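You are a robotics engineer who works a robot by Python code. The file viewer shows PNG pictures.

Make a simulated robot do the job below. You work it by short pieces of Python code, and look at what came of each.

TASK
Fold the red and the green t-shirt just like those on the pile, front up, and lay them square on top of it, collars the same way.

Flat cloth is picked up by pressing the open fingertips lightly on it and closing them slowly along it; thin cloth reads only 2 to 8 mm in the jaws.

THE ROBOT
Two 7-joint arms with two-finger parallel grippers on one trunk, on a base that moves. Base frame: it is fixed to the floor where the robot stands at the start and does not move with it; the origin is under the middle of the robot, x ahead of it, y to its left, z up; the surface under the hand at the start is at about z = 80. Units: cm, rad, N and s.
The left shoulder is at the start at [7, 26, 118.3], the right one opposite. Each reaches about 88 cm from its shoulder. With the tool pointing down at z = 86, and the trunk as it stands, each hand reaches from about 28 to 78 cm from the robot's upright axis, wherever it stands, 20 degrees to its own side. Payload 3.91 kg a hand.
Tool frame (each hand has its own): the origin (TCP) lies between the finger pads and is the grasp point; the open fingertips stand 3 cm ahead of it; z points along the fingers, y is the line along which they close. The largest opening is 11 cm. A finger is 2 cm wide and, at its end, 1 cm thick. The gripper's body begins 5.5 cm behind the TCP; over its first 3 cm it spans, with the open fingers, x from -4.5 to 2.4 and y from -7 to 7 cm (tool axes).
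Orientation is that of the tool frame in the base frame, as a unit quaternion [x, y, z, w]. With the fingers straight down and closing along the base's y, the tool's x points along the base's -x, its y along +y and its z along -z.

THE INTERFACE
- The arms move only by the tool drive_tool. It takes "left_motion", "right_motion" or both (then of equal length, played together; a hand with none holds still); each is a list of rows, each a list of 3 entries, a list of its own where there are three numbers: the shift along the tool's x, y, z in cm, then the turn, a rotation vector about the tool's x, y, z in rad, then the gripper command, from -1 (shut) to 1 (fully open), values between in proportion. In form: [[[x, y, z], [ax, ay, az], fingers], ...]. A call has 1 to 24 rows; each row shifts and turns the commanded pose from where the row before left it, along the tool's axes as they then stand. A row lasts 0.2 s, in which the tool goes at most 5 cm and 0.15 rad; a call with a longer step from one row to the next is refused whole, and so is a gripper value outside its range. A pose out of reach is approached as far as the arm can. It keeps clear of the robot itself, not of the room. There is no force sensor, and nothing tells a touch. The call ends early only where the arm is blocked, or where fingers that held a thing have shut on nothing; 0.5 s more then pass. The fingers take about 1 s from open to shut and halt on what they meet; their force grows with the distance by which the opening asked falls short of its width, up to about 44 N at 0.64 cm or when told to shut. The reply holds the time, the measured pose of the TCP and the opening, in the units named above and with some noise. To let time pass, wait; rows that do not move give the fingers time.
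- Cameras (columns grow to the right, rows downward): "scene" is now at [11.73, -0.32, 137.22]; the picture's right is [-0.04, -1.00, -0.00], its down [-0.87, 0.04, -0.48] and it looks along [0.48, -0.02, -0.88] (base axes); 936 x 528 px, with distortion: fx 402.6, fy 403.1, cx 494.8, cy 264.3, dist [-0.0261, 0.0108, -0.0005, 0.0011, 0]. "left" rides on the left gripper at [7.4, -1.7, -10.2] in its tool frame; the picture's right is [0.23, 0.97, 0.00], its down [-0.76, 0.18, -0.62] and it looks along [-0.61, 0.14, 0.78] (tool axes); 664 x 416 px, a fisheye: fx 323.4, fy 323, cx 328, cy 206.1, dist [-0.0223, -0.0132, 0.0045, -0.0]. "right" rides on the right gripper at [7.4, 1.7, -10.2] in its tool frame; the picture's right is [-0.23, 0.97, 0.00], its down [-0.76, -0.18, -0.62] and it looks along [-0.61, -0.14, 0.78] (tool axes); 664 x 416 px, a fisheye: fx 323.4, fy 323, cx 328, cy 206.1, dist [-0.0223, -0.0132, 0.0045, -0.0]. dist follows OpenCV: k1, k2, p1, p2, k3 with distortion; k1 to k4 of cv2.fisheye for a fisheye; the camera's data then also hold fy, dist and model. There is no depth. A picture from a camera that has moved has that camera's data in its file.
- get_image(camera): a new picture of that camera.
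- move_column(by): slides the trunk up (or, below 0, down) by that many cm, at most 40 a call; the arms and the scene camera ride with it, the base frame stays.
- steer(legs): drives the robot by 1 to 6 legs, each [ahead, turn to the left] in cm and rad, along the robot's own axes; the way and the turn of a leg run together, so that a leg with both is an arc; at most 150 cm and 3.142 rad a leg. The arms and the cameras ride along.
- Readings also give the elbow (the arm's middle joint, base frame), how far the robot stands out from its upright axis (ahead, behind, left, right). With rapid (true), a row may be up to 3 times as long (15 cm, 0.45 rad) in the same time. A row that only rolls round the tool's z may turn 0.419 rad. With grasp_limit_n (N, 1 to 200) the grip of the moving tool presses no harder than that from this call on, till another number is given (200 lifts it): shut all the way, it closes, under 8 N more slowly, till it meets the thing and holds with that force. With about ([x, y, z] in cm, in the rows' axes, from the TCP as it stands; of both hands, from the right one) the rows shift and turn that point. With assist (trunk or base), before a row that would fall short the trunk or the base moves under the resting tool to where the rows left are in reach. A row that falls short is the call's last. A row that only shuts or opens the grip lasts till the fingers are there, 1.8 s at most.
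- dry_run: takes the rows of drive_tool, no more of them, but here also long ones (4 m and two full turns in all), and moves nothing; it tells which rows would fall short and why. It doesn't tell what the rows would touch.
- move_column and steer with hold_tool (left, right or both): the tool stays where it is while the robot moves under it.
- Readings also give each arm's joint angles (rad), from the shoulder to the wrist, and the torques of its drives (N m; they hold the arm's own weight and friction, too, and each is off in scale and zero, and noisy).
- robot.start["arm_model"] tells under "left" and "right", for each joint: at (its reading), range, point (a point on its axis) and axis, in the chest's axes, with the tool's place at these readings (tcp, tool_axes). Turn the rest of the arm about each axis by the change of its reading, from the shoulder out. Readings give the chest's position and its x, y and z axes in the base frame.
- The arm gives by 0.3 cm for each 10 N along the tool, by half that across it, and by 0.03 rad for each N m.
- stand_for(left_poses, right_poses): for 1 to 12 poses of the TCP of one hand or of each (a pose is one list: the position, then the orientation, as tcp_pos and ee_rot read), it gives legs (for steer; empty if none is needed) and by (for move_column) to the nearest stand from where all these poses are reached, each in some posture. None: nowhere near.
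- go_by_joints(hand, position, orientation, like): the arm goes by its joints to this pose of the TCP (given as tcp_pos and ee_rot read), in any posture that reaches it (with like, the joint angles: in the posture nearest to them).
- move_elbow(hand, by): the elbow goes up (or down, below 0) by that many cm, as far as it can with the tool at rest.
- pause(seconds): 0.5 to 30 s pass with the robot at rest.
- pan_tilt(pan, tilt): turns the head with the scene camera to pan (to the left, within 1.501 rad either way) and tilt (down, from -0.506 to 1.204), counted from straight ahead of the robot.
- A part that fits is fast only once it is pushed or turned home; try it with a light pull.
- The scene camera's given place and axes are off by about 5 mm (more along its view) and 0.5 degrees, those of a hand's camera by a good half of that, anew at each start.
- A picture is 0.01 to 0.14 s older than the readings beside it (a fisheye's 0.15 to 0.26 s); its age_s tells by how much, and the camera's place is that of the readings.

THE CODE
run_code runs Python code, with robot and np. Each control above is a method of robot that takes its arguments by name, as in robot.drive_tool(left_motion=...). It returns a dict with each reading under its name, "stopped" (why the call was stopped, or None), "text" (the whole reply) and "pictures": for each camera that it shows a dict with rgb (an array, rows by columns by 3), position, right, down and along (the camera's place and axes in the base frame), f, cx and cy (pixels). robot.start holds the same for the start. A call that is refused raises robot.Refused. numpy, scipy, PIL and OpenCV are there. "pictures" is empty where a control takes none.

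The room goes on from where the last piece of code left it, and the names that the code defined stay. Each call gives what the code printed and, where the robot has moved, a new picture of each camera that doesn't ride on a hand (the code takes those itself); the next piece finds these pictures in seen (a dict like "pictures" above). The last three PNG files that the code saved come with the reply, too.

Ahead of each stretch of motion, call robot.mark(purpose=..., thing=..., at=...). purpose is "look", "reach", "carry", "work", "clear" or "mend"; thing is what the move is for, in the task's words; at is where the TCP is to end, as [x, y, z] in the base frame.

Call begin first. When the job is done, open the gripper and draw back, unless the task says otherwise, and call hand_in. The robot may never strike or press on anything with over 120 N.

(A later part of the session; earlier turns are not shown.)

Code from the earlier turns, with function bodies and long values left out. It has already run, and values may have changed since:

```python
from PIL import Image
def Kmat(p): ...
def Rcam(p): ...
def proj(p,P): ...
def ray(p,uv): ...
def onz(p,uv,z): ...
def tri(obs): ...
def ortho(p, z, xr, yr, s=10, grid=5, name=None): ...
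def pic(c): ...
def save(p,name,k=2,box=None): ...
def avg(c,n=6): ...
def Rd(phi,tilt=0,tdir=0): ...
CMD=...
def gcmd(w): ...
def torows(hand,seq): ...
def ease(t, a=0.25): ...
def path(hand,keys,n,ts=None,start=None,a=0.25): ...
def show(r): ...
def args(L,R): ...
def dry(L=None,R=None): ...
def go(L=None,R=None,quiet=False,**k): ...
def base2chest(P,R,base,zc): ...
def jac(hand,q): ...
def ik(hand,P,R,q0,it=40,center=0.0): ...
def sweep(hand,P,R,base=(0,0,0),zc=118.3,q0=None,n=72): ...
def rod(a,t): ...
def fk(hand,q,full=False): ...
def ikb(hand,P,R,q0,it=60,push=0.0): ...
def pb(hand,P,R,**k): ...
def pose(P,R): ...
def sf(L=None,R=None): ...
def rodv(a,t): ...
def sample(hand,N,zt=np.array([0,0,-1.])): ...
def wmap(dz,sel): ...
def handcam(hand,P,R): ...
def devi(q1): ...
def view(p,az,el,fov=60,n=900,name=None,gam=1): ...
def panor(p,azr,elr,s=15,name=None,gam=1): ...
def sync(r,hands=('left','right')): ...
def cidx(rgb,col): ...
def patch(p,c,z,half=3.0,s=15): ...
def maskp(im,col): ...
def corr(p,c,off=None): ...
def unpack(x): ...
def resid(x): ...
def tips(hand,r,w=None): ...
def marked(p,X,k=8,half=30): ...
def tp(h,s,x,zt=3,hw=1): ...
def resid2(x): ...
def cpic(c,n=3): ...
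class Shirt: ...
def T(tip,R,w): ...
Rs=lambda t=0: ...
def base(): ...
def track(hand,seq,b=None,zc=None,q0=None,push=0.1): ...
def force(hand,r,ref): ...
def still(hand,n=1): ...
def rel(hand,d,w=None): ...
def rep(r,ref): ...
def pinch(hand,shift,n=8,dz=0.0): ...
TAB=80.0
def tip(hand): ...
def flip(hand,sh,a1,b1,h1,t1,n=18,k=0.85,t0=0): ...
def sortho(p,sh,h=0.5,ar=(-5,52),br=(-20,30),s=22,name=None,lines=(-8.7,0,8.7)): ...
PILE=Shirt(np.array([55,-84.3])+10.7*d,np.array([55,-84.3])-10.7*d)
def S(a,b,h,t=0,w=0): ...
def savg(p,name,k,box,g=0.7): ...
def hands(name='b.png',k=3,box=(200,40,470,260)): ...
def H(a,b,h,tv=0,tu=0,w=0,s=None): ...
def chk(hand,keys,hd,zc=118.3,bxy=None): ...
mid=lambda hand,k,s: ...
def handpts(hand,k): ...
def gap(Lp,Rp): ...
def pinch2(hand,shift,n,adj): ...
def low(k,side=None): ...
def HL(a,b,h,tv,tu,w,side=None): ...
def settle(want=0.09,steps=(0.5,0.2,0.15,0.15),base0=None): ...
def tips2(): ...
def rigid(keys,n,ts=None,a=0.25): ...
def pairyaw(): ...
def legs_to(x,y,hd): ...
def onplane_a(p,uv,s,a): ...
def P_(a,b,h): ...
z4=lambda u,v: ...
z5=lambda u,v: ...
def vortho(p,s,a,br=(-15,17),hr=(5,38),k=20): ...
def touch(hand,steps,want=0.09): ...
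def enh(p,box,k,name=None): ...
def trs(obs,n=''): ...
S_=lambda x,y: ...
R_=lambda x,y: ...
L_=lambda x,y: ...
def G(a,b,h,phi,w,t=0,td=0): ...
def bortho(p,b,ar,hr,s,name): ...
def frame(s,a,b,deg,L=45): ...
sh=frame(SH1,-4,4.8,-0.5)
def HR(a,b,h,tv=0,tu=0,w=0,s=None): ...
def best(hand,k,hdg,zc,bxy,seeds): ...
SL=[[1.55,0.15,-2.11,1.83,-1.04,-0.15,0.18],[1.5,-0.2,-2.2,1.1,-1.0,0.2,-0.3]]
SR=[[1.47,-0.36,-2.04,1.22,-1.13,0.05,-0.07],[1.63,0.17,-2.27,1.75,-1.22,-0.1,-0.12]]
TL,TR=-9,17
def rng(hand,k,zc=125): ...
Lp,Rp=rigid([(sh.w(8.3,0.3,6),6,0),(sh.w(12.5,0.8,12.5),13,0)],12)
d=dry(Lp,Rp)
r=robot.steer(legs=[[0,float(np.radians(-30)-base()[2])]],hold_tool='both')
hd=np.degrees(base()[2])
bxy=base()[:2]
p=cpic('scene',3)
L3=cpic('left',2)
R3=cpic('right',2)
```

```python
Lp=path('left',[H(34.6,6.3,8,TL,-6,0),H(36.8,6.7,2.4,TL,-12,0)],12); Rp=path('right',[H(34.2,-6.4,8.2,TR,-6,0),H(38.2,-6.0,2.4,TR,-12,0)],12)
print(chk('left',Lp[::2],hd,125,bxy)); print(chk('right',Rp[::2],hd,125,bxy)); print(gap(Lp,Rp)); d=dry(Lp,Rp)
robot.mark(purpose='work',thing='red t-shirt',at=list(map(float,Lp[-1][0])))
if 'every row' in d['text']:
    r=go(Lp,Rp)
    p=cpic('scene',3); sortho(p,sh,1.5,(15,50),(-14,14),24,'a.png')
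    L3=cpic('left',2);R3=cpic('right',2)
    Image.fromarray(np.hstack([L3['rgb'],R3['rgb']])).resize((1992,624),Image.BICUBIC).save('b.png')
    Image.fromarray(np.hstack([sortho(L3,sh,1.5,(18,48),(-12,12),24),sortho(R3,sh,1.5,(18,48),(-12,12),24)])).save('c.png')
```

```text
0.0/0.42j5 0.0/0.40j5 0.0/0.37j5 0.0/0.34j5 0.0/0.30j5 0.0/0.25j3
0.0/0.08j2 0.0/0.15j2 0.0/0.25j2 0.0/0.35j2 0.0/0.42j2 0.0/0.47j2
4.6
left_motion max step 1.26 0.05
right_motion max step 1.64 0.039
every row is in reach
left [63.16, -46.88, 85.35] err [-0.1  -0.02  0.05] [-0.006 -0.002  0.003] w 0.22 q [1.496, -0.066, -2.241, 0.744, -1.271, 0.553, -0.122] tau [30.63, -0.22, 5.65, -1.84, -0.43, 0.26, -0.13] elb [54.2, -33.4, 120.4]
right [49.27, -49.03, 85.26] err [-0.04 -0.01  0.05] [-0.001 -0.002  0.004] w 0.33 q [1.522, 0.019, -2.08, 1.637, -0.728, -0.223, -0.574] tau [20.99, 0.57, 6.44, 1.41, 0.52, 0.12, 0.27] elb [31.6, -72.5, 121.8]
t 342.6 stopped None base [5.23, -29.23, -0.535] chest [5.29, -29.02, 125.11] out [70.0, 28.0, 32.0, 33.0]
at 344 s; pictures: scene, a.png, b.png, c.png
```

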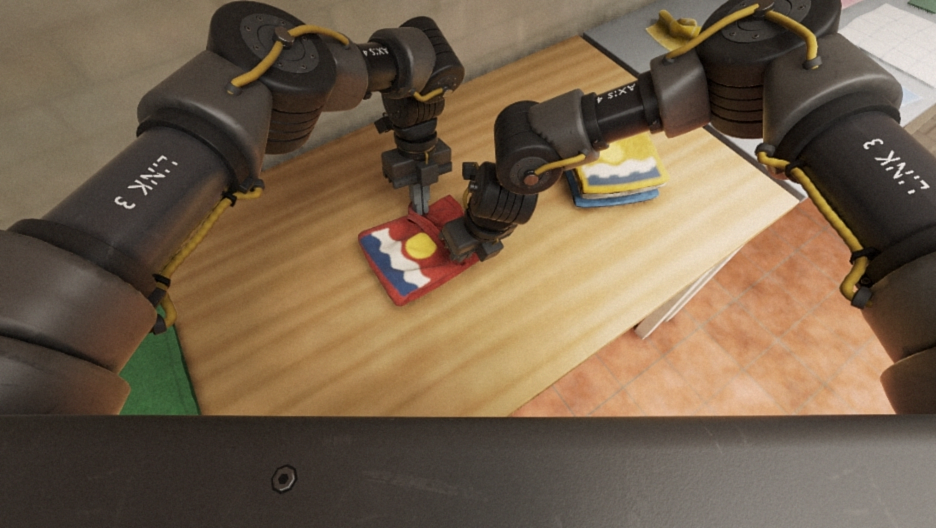

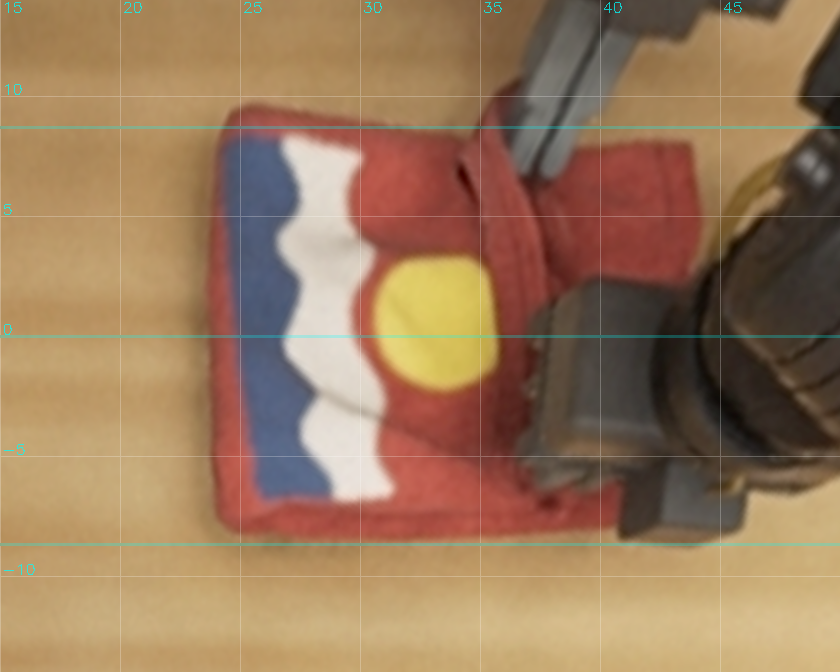

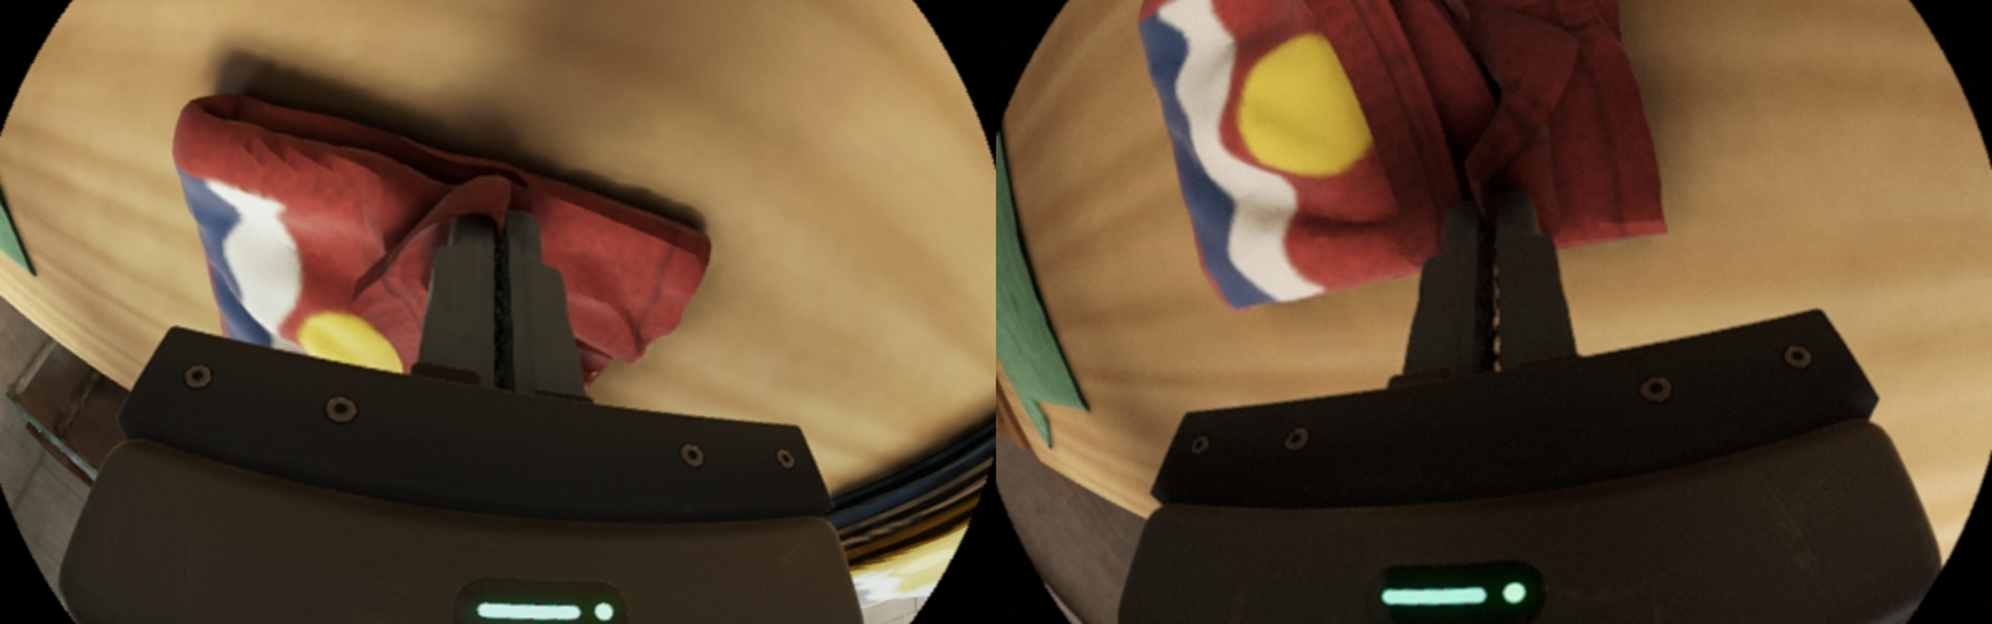

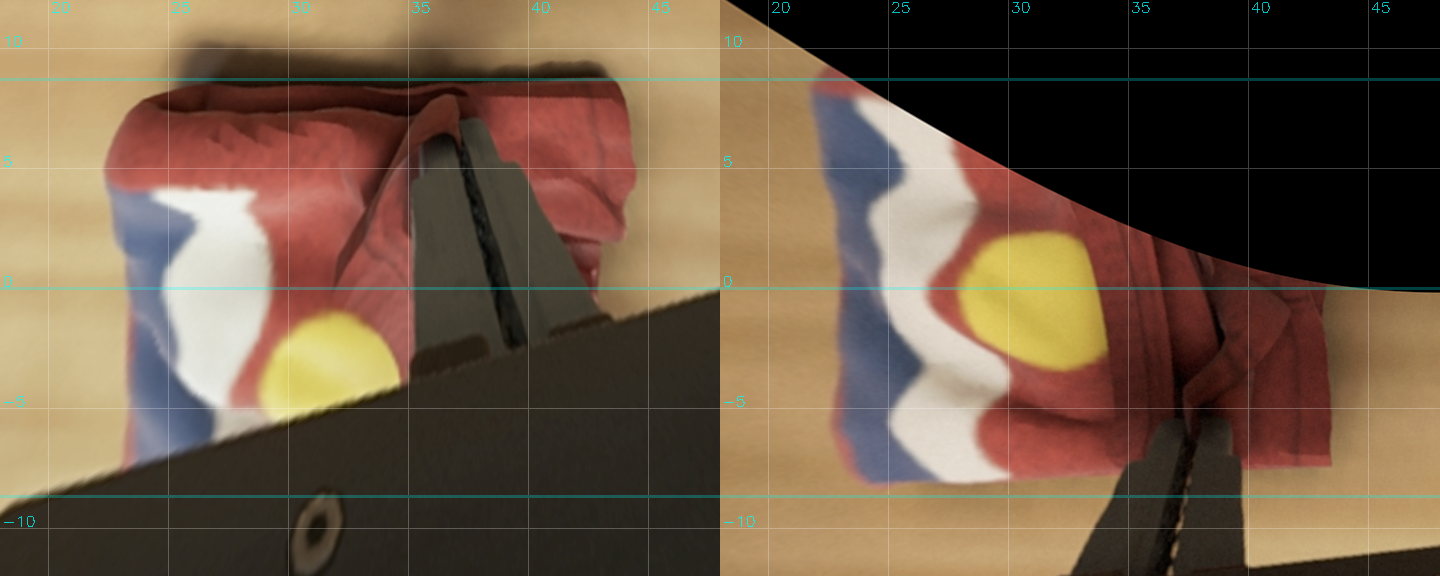

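```python
Lp=path('left',[HL(37.9,6.4,1.6,TL,-9,2.4),HL(42,6.0,1.45,TL,-3,2.4),HL(46,6.0,1.2,TL,0,2.4),H(47,6.5,5,TL,0,3.5),H(44,7,8,TL,-3,4.4)],22,ts=[0.22,0.45,0.65,0.83,1],a=0.1)
Rp=path('right',[HL(39.3,-5.6,1.6,TR,-9,2.4),HL(43,-5.2,1.45,TR,-3,2.4),HL(46.5,-5.2,1.2,TR,0,2.4),H(47.5,-5.6,5,TR,0,3.5),H(44.5,-6,8,TR,-3,4.4)],22,ts=[0.22,0.45,0.65,0.83,1],a=0.1)
print(chk('left',Lp[::2],hd,125,bxy)); print(gap(Lp,Rp)); d=dry(Lp,Rp)
robot.mark(purpose='work',thing='red t-shirt',at=list(map(float,Lp[-1][0])))
if 'every row' in d['text']:
    r=go(Lp,Rp)
    p=cpic('scene',3); sortho(p,sh,1.8,(15,50),(-14,14),24,'a.png')
    L3=cpic('left',2);R3=cpic('right',2)
    Image.fromarray(np.hstack([L3['rgb'],R3['rgb']])).resize((1992,624),Image.BICUBIC).save('b.png')
    Image.fromarray(np.hstack([sortho(L3,sh,1.5,(18,48),(-12,12),24),sortho(R3,sh,1.5,(18,48),(-12,12),24)])).save('c.png')
```

```text
0.0/0.25j3 0.0/0.27j3 0.0/0.29j3 0.0/0.32j3 0.0/0.34j3 0.0/0.29j2 0.0/0.20j3 0.0/0.13j3 0.0/0.12j3 0.0/0.14j3 0.0/0.24j3
3.1
left_motion max step 1.36 0.023
right_motion max step 1.34 0.023
every row is in reach
left [63.97, -53.54, 90.99] err [0.04 0.04 0.03] [-0.006 -0.     0.001] w 4.29 q [1.597, -0.131, -2.288, 0.693, -1.145, 0.705, -0.059] tau [32.07, -0.41, 5.19, -2.12, -0.2, 0.37, -0.15] elb [52.9, -35.4, 124.1]
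right [49.6, -54.83, 90.93] err [-0.03  0.03  0.07] [ 0.     0.002 -0.001] w 4.44 q [1.686, 0.058, -2.084, 1.719, -0.862, -0.188, -0.522] tau [20.91, 1.93, 6.4, -0.1, 0.48, -0.01, 0.2] elb [30.9, -73.79, 128.0]
t 348.7 stopped None base [5.23, -29.23, -0.535] chest [5.32, -29.01, 125.15] out [72.0, 28.0, 32.0, 33.0]
at 350 s; pictures: scene, a.png, b.png, c.png
```

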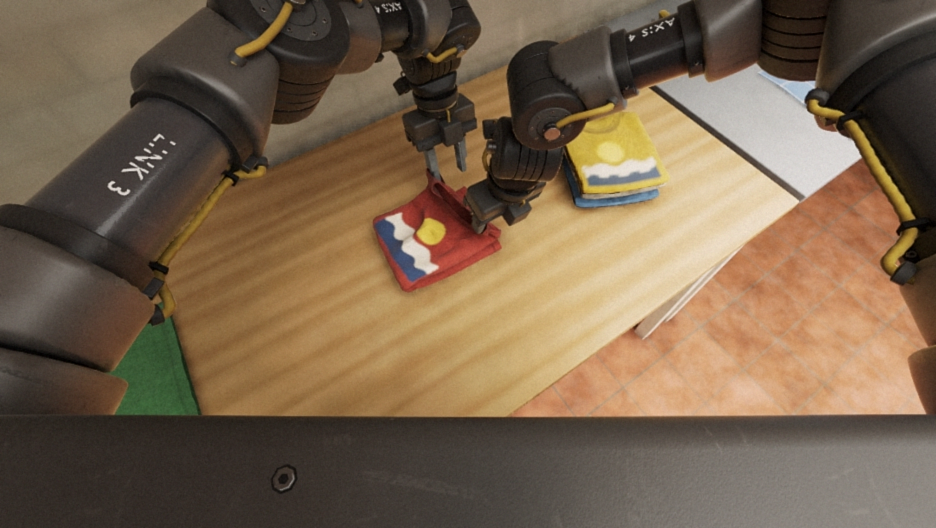

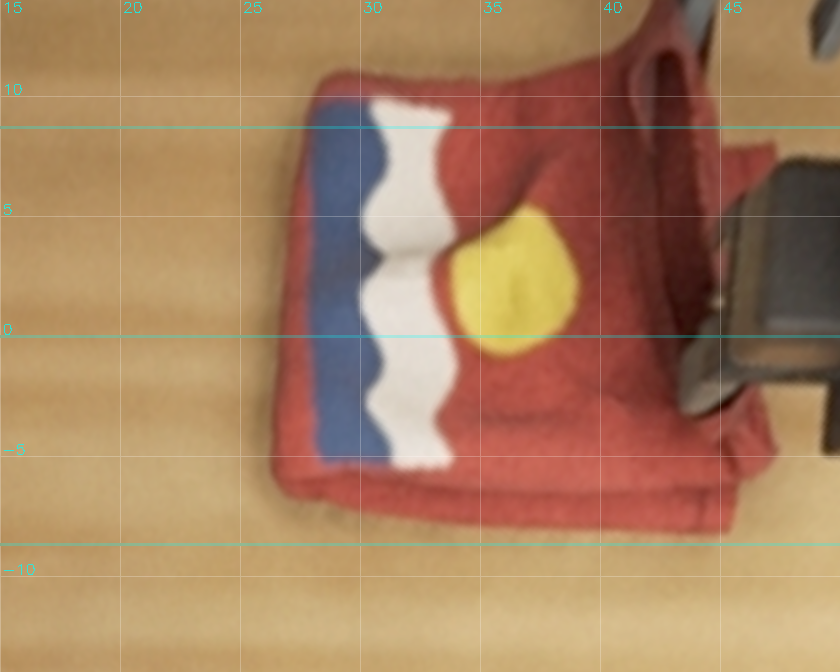

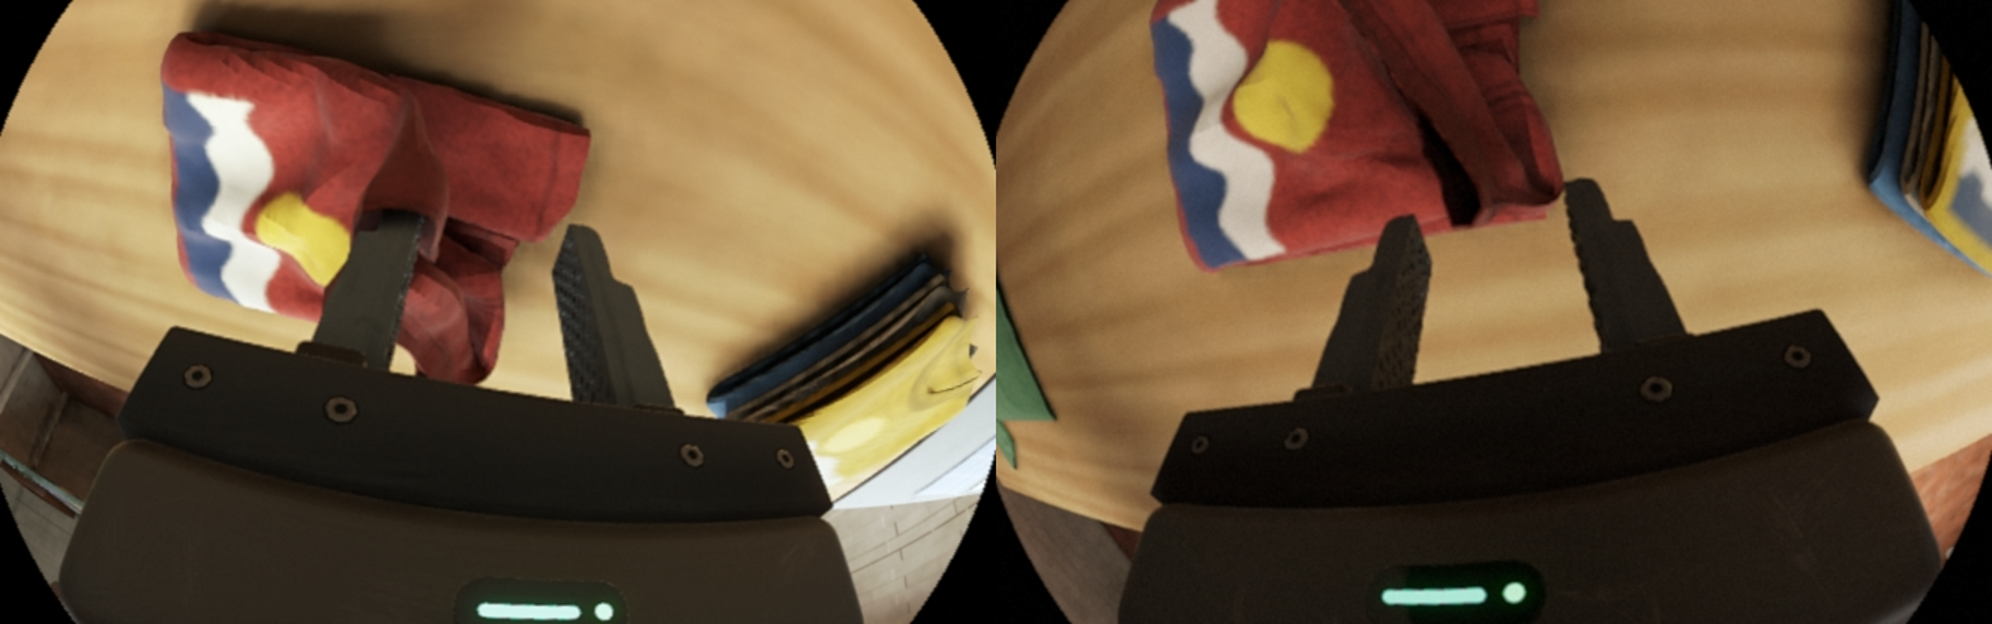

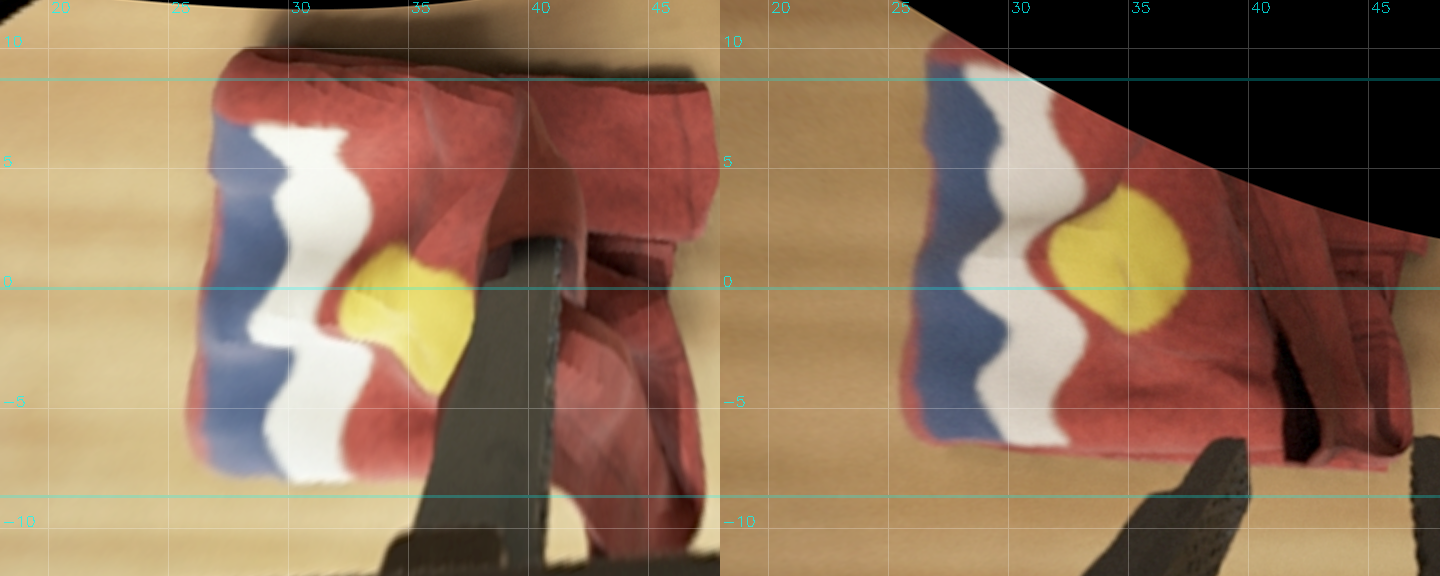

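```python
p=cpic('scene',6); L3=cpic('left',6); R3=cpic('right',4)
savg(p,'a.png',9,(380,130,520,260),0.65); savg(L3,'b.png',6,(190,40,390,270),0.6); savg(R3,'c.png',4,(130,0,430,200),0.6)
```

```text
at 350 s; pictures: a.png, b.png, c.png
```

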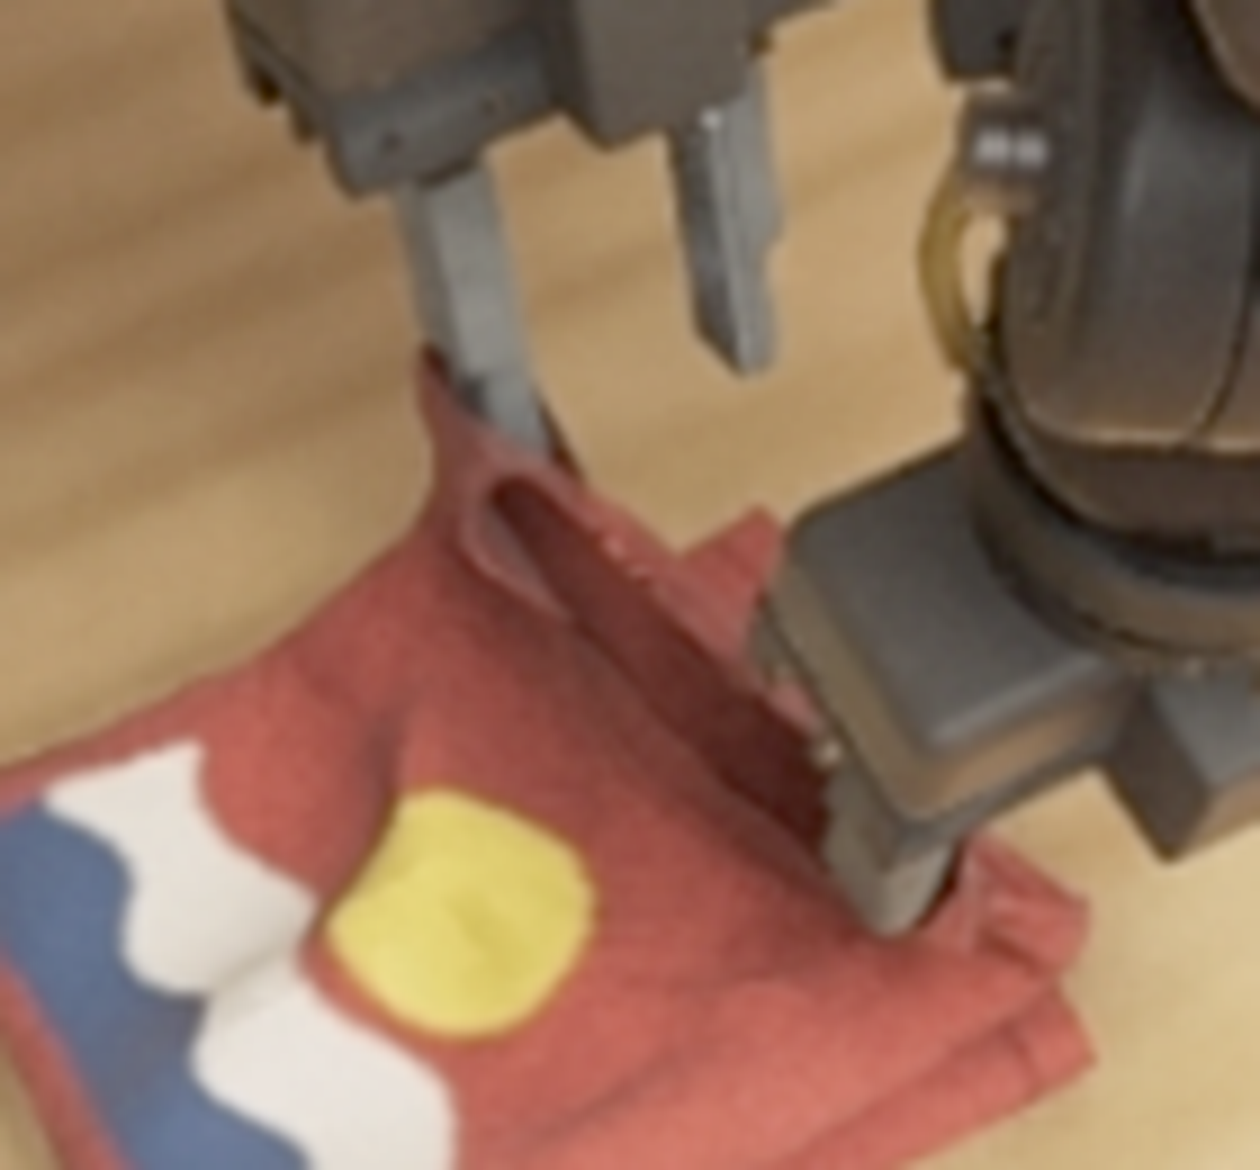

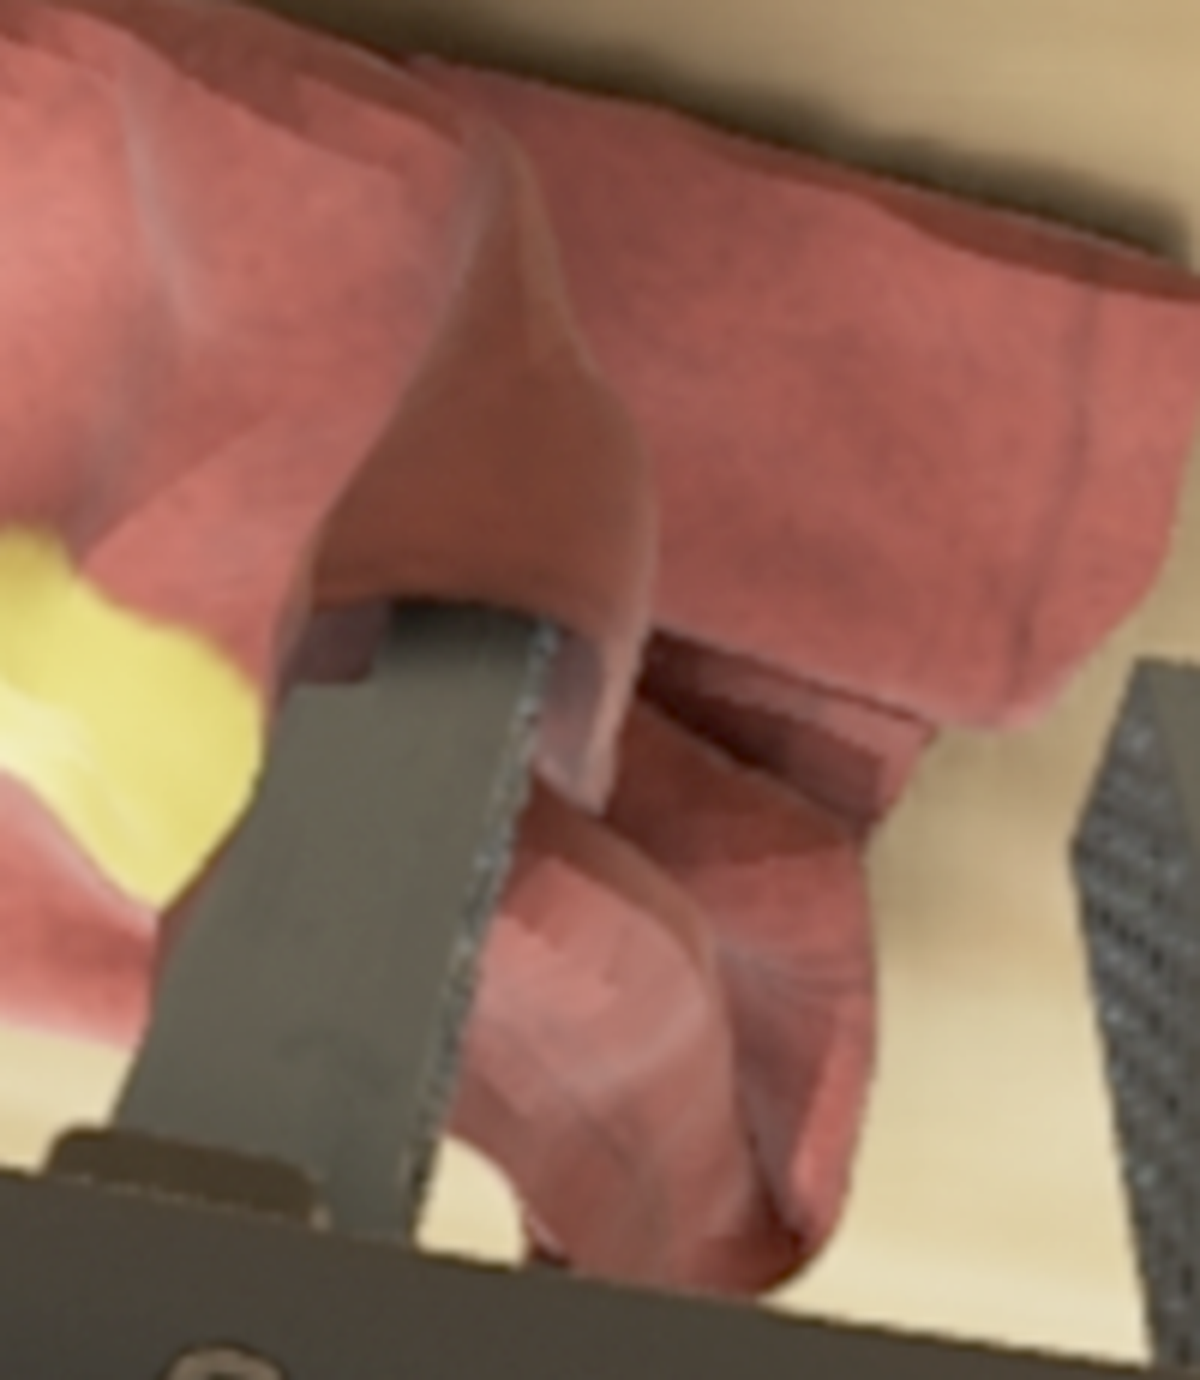

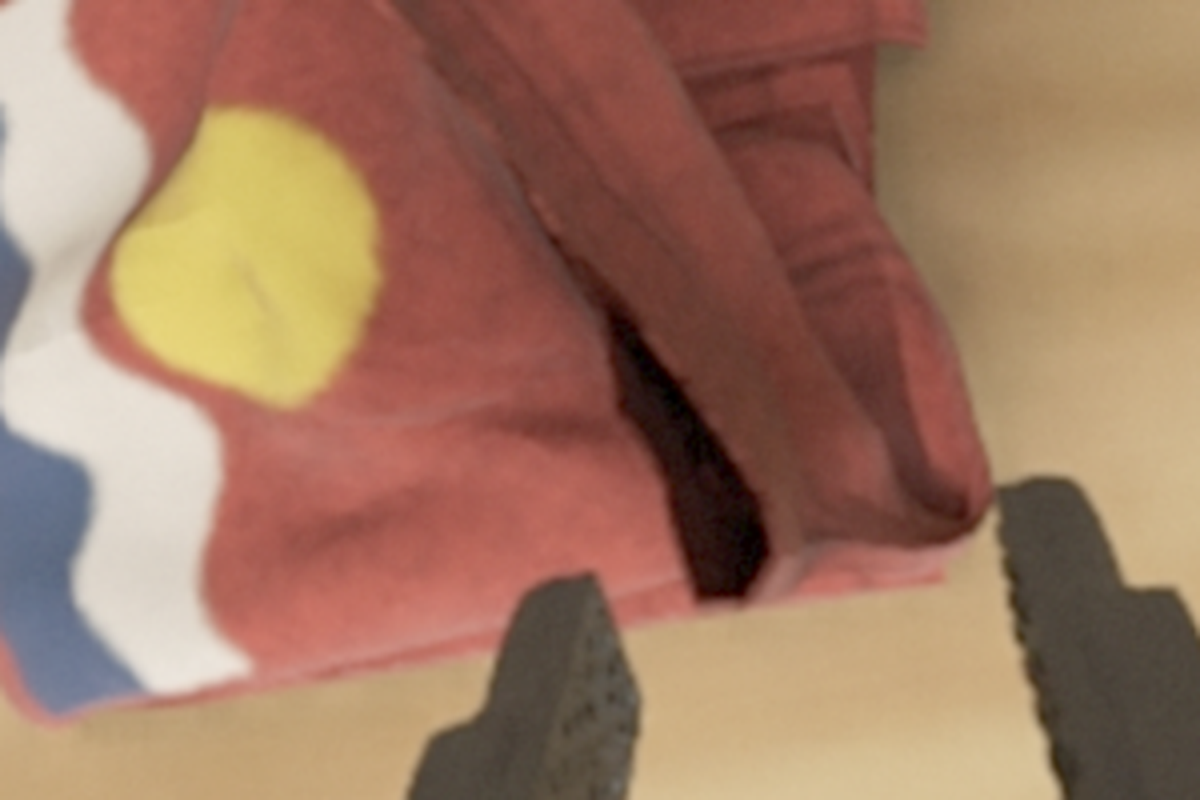

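```python
Rp=path('right',[H(40,-2.5,6,21,0,3.4),HL(37.5,-0.8,1.5,24,0,3)],10)
Lp=path('left',[H(45.5,7.8,6.5,-11,0,4.4)],10)
Lq=path('left',[H(47.5,7.5,9.5,-11,4,4.4),H(48,8,14,-11,6,4.4)],10,start=Lp[-1]); Rq=[Rp[-1]]*10
print(gap(Lp+Lq,Rp+Rq)); d=dry(Lp+Lq,Rp+Rq)
robot.mark(purpose='mend',thing='red t-shirt',at=list(map(float,Rp[-1][0])))
if 'every row' in d['text']:
    r=go(Lp,Rp); dz=r['right_tcp_pos'][2]-CMD['right'][0][2]
    if dz<0.1: print(touch('right',[0.25,0.2,0.2],0.11))
    L3=cpic('left',2);R3=cpic('right',2)
    Image.fromarray(np.hstack([L3['rgb'],R3['rgb']])).resize((1992,624),Image.BICUBIC).save('b.png')
```

```text
1.4
left_motion max step 1.07 0.021
right_motion max step 1.5 0.021
every row is in reach
left [64.89, -54.84, 89.51] err [-0.02  0.03  0.07] [-0.001  0.002  0.001] w 4.29 q [1.538, -0.19, -2.428, 0.52, -1.038, 0.883, -0.066] tau [31.29, -0.89, 5.1, -3.04, -0.02, 0.37, -0.1] elb [51.4, -36.7, 121.5]
right [54.05, -47.49, 84.72] err [-0.04 -0.03  0.07] [-0.002  0.004  0.002] w 3.03 q [1.51, -0.162, -2.098, 1.47, -0.838, -0.37, -0.557] tau [20.6, -0.57, 5.94, 0.96, 0.63, -0.07, 0.24] elb [34.2, -66.1, 121.3]
t 352.9 stopped None base [5.23, -29.23, -0.535] chest [5.28, -29.02, 125.1] out [74.0, 28.0, 33.0, 32.0]
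1.66 0.06; 1.46 0.17; 0.17262698399640897
at 354 s; pictures: scene, b.png
```

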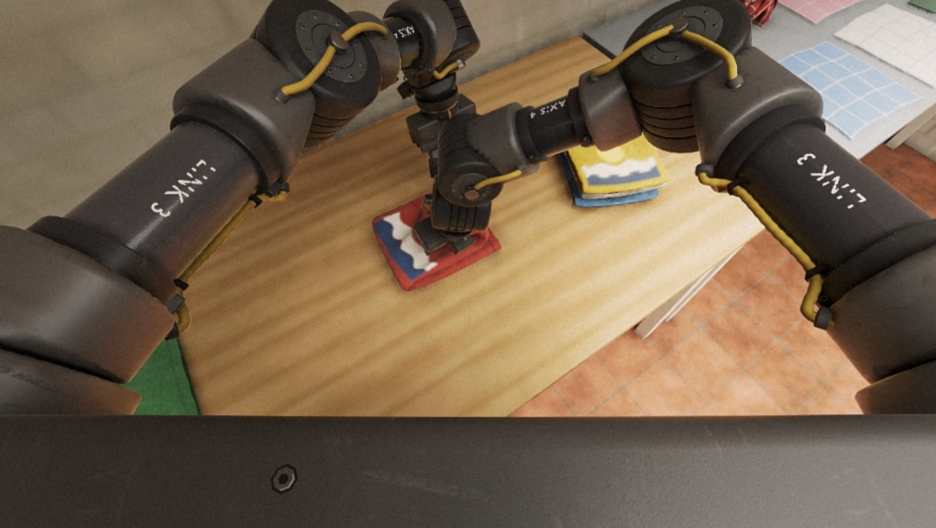

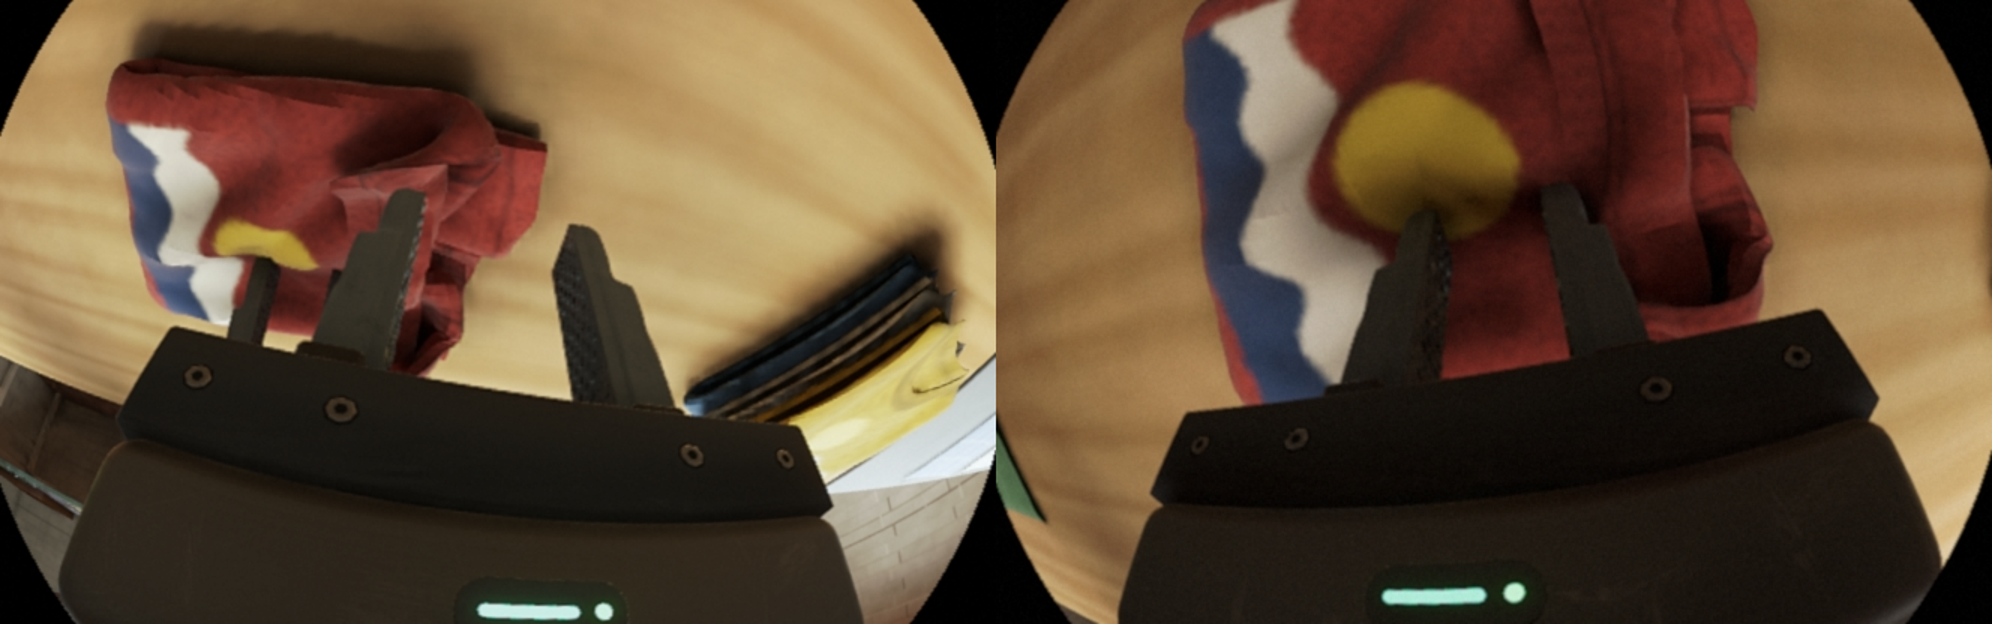

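```python
Lp=path('left',[H(44,10.5,9,-9,0,4.4),H(43,12,11,-6,0,4.4),H(43,12.2,11,-6,0,4.4)],18,ts=[0.25,0.5,1],a=0.1)
Rp=path('right',[HL(37.8,-0.7,1.65,24,0,3),HL(42.5,0,1.7,22,0,2.4),HL(46,0,1.7,20,0,2.0),H(47.5,-2,6,18,0,3),H(46,-5.5,9,TR,-3,4.4)],18,ts=[0.12,0.42,0.62,0.8,1],a=0.1)
print(gap(Lp[1:],Rp[1:])); print(chk('left',Lp[::2],hd,125,bxy)); d=dry(Lp,Rp)
robot.mark(purpose='mend',thing='red t-shirt',at=list(map(float,Rp[-1][0])))
if 'every row' in d['text']:
    r=go(Lp,Rp)
    p=cpic('scene',3); sortho(p,sh,1.8,(20,55),(-14,14),24,'a.png')
    L3=cpic('left',2);R3=cpic('right',2)
    Image.fromarray(np.hstack([L3['rgb'],R3['rgb']])).resize((1992,624),Image.BICUBIC).save('b.png')
    Image.fromarray(np.hstack([sortho(L3,sh,1.5,(22,52),(-12,12),24),sortho(R3,sh,1.5,(22,52),(-12,12),24)])).save('c.png')
```

```text
2.5
0.0/0.13j3 0.0/0.14j3 0.0/0.15j3 0.0/0.20j3 0.0/0.24j3 0.0/0.24j3 0.0/0.23j3 0.0/0.23j3 0.0/0.23j3
left_motion max step 1.01 0.013
right_motion max step 2.01 0.017
every row is in reach
left [68.89, -52.17, 93.96] err [-0.01 -0.03 -0.02] [-0.001  0.007  0.001] w 4.29 q [1.639, -0.096, -2.358, 0.628, -1.108, 0.773, -0.127] tau [33.1, 1.6, 4.98, -2.38, -0.18, 0.29, -0.19] elb [53.9, -34.3, 125.5]
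right [50.22, -56.38, 91.95] err [ 0.   -0.05  0.09] [-0.     0.002  0.001] w 4.25 q [1.684, 0.094, -2.044, 1.7, -0.895, -0.168, -0.572] tau [21.73, 1.5, 6.75, -0.17, 0.45, 0.06, 0.18] elb [30.2, -75.01, 128.1]
t 358.1 stopped None base [5.23, -29.23, -0.535] chest [5.31, -29.04, 125.19] out [75.0, 28.0, 32.0, 34.0]
at 358 s; pictures: scene, a.png, b.png, c.png
```

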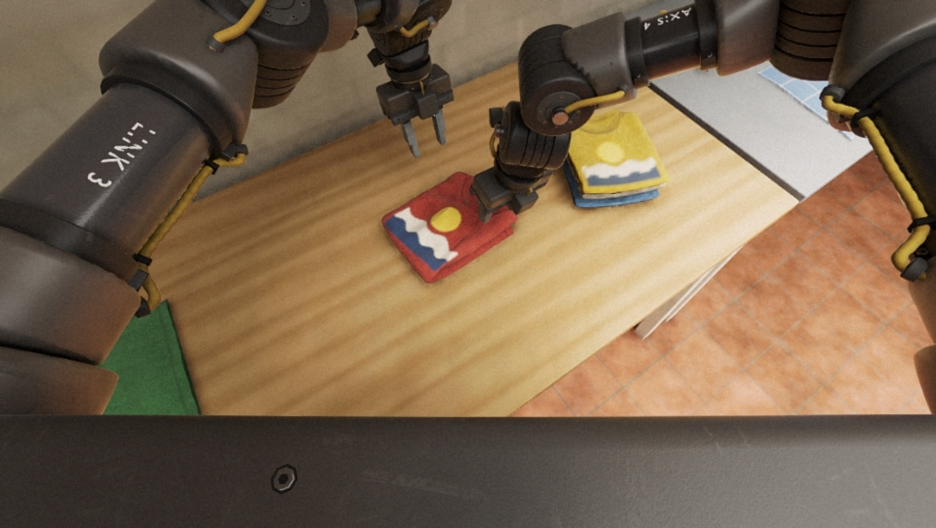

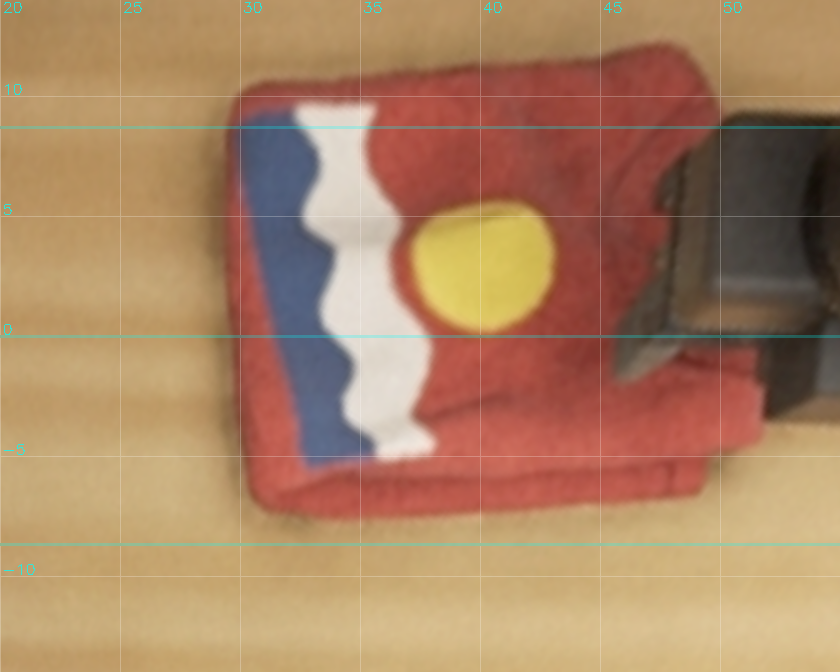

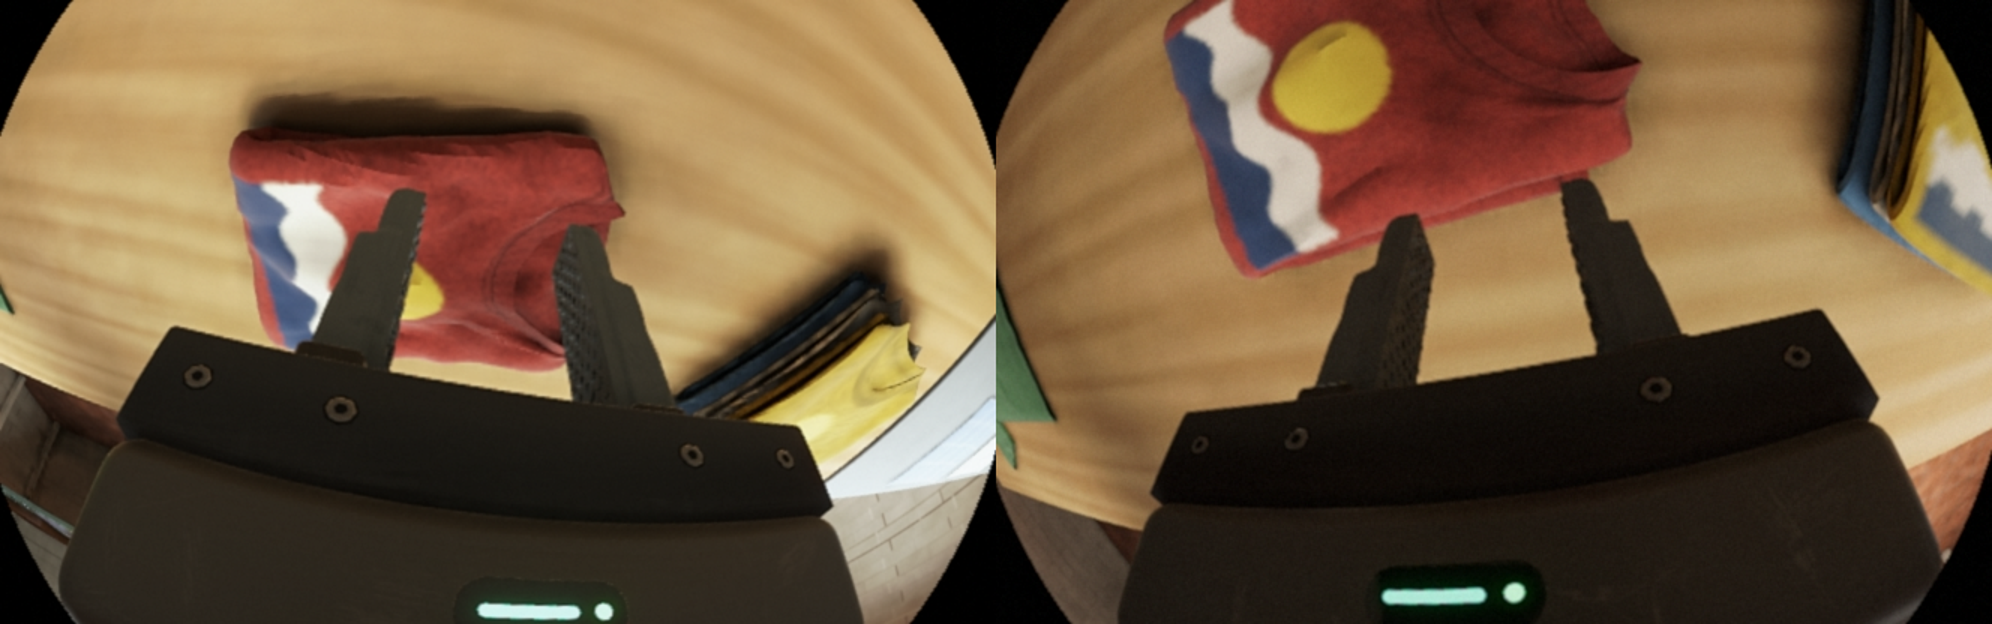

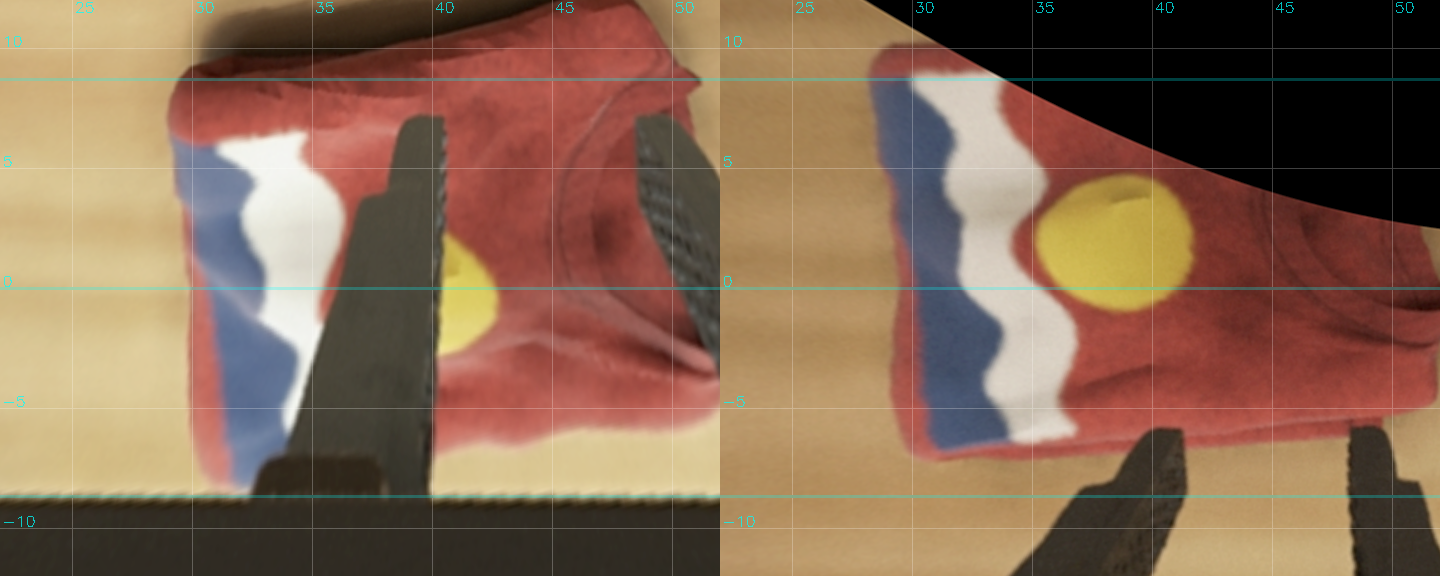

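```python
PK=frame(sh,29.5,1.3,5.5); print(vars(PK))
SHR=sh
def pair(s,a,h,tu,w,bl=5.8,br=-5.8): return H(a,bl,h,-11,tu,w,s),H(a,br,h,20,tu,w,s)
# frame on the pile with a running from the fold end to the collar, like PK
Nf=PILE.w(21,0.8,0)[:2]; PF=Shirt(Nf,Nf-PILE.u*22); print(vars(PF))
SL+= [[1.8,0.6,-1.9,1.6,-1.0,0.2,1.5],[1.6,0.3,-2.0,1.2,-0.6,0.6,1.5]]; SR+=[[1.6,0.3,-2.0,1.3,-0.9,0.3,-2.0],[1.7,0.6,-1.9,1.7,-0.6,0.3,-1.9]]
for bx in ((7.5,-62),(7.5,-68)):
  for hdg in (5,-3,-10,-17,-24,-30):
    o=[]
    for s,a,h,tu in ((PK,18,0.7,-9),(PK,15,0.7,-25),(PK,8,22,0),(PF,-1,28,0),(PF,16,8,-20)):
        l,rr=pair(s,a,h,tu,4); o.append(best('left',l,hdg,125,bx,SL)+' '+best('right',rr,hdg,125,bx,SR))
    print(bx,hdg,' | '.join(o))
```

```text
{'N': array([ 56.96215648, -39.28431025]), 'L': np.float64(45.00000000000001), 'u': array([ 0.15069263, -0.98858066]), 'v': array([0.98858066, 0.15069263]), 'au': np.float64(-81.3329322811969), 'av': np.float64(8.667067718803096)}
{'N': array([ 45.02374715, -81.61590254]), 'L': np.float64(21.99999999999999), 'u': array([ 0.94264149, -0.33380686]), 'v': array([0.33380686, 0.94264149]), 'au': np.float64(-19.50000000000001), 'av': np.float64(70.49999999999999)}
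(7.5, -62) 5 12.6/0.00j2 0.0/0.44j5 | 28.7/0.00j2 0.0/0.66j4 | 0.0/0.31j3 0.0/0.09j2 | 0.0/0.11j2 8.0/0.00j4 | 17.0/0.00j2 0.0/0.48j5
(7.5, -62) -3 0.0/0.17j2 0.0/0.35j2 | 18.9/0.00j2 0.0/0.53j2 | 0.0/0.33j3 1.3/0.00j2 | 0.0/0.25j2 2.2/0.00j4 | 11.6/0.00j2 0.0/0.49j5
(7.5, -62) -10 0.0/0.30j5 0.0/0.26j2 | 0.0/0.02j3 0.0/0.41j2 | 0.0/0.33j5 7.4/0.00j2 | 0.0/0.37j2 0.0/0.07j4 | 10.2/0.00j2 0.0/0.49j3
(7.5, -62) -17 0.0/0.34j5 0.0/0.16j2 | 0.0/0.16j5 0.0/0.29j2 | 0.0/0.29j5 13.9/0.00j2 | 0.0/0.49j2 0.0/0.19j4 | 0.0/0.02j3 0.0/0.44j3
(7.5, -62) -24 0.0/0.35j5 0.0/0.06j2 | 0.0/0.20j5 0.0/0.17j2 | 0.0/0.24j5 20.0/0.00j2 | 0.0/0.38j4 0.0/0.31j4 | 0.0/0.32j2 0.0/0.33j3
(7.5, -62) -30 0.0/0.35j5 2.8/0.00j2 | 0.0/0.22j5 0.0/0.06j2 | 0.0/0.17j5 24.7/0.00j2 | 0.0/0.27j4 0.0/0.42j4 | 0.0/0.42j3 0.0/0.08j3
(7.5, -68) 5 3.9/0.00j3 0.0/0.32j2 | 24.1/0.00j2 0.0/0.52j2 | 0.0/0.29j3 2.3/0.00j2 | 0.0/0.26j2 9.5/0.00j4 | 13.1/0.00j2 0.0/0.53j5
(7.5, -68) -3 0.0/0.28j5 0.0/0.22j2 | 6.6/0.00j3 0.0/0.38j2 | 0.0/0.30j3 10.0/0.00j2 | 0.0/0.39j2 3.0/0.00j4 | 9.6/0.00j2 0.0/0.54j5
(7.5, -68) -10 0.0/0.32j5 0.0/0.12j2 | 0.0/0.13j5 0.0/0.26j2 | 0.0/0.28j5 16.8/0.00j2 | 0.0/0.45j4 0.0/0.06j4 | 0.0/0.02j3 0.0/0.53j5
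(7.5, -68) -17 0.0/0.34j5 0.0/0.02j2 | 0.0/0.18j5 0.0/0.14j2 | 0.0/0.24j5 23.0/0.00j2 | 0.0/0.33j4 0.0/0.17j4 | 0.0/0.29j2 0.0/0.49j3
(7.5, -68) -24 0.0/0.34j5 6.3/0.00j2 | 0.0/0.20j5 0.0/0.02j2 | 0.0/0.16j5 28.5/0.00j2 | 0.0/0.21j4 0.0/0.29j4 | 0.0/0.42j3 0.0/0.37j2
(7.5, -68) -30 0.0/0.34j5 12.7/0.00j2 | 0.0/0.21j5 6.8/0.00j2 | 0.0/0.07j5 32.7/0.00j2 | 0.0/0.10j4 0.0/0.40j4 | 0.0/0.45j3 0.0/0.16j2
at 358 s; pictures: none, as the robot has not moved
```

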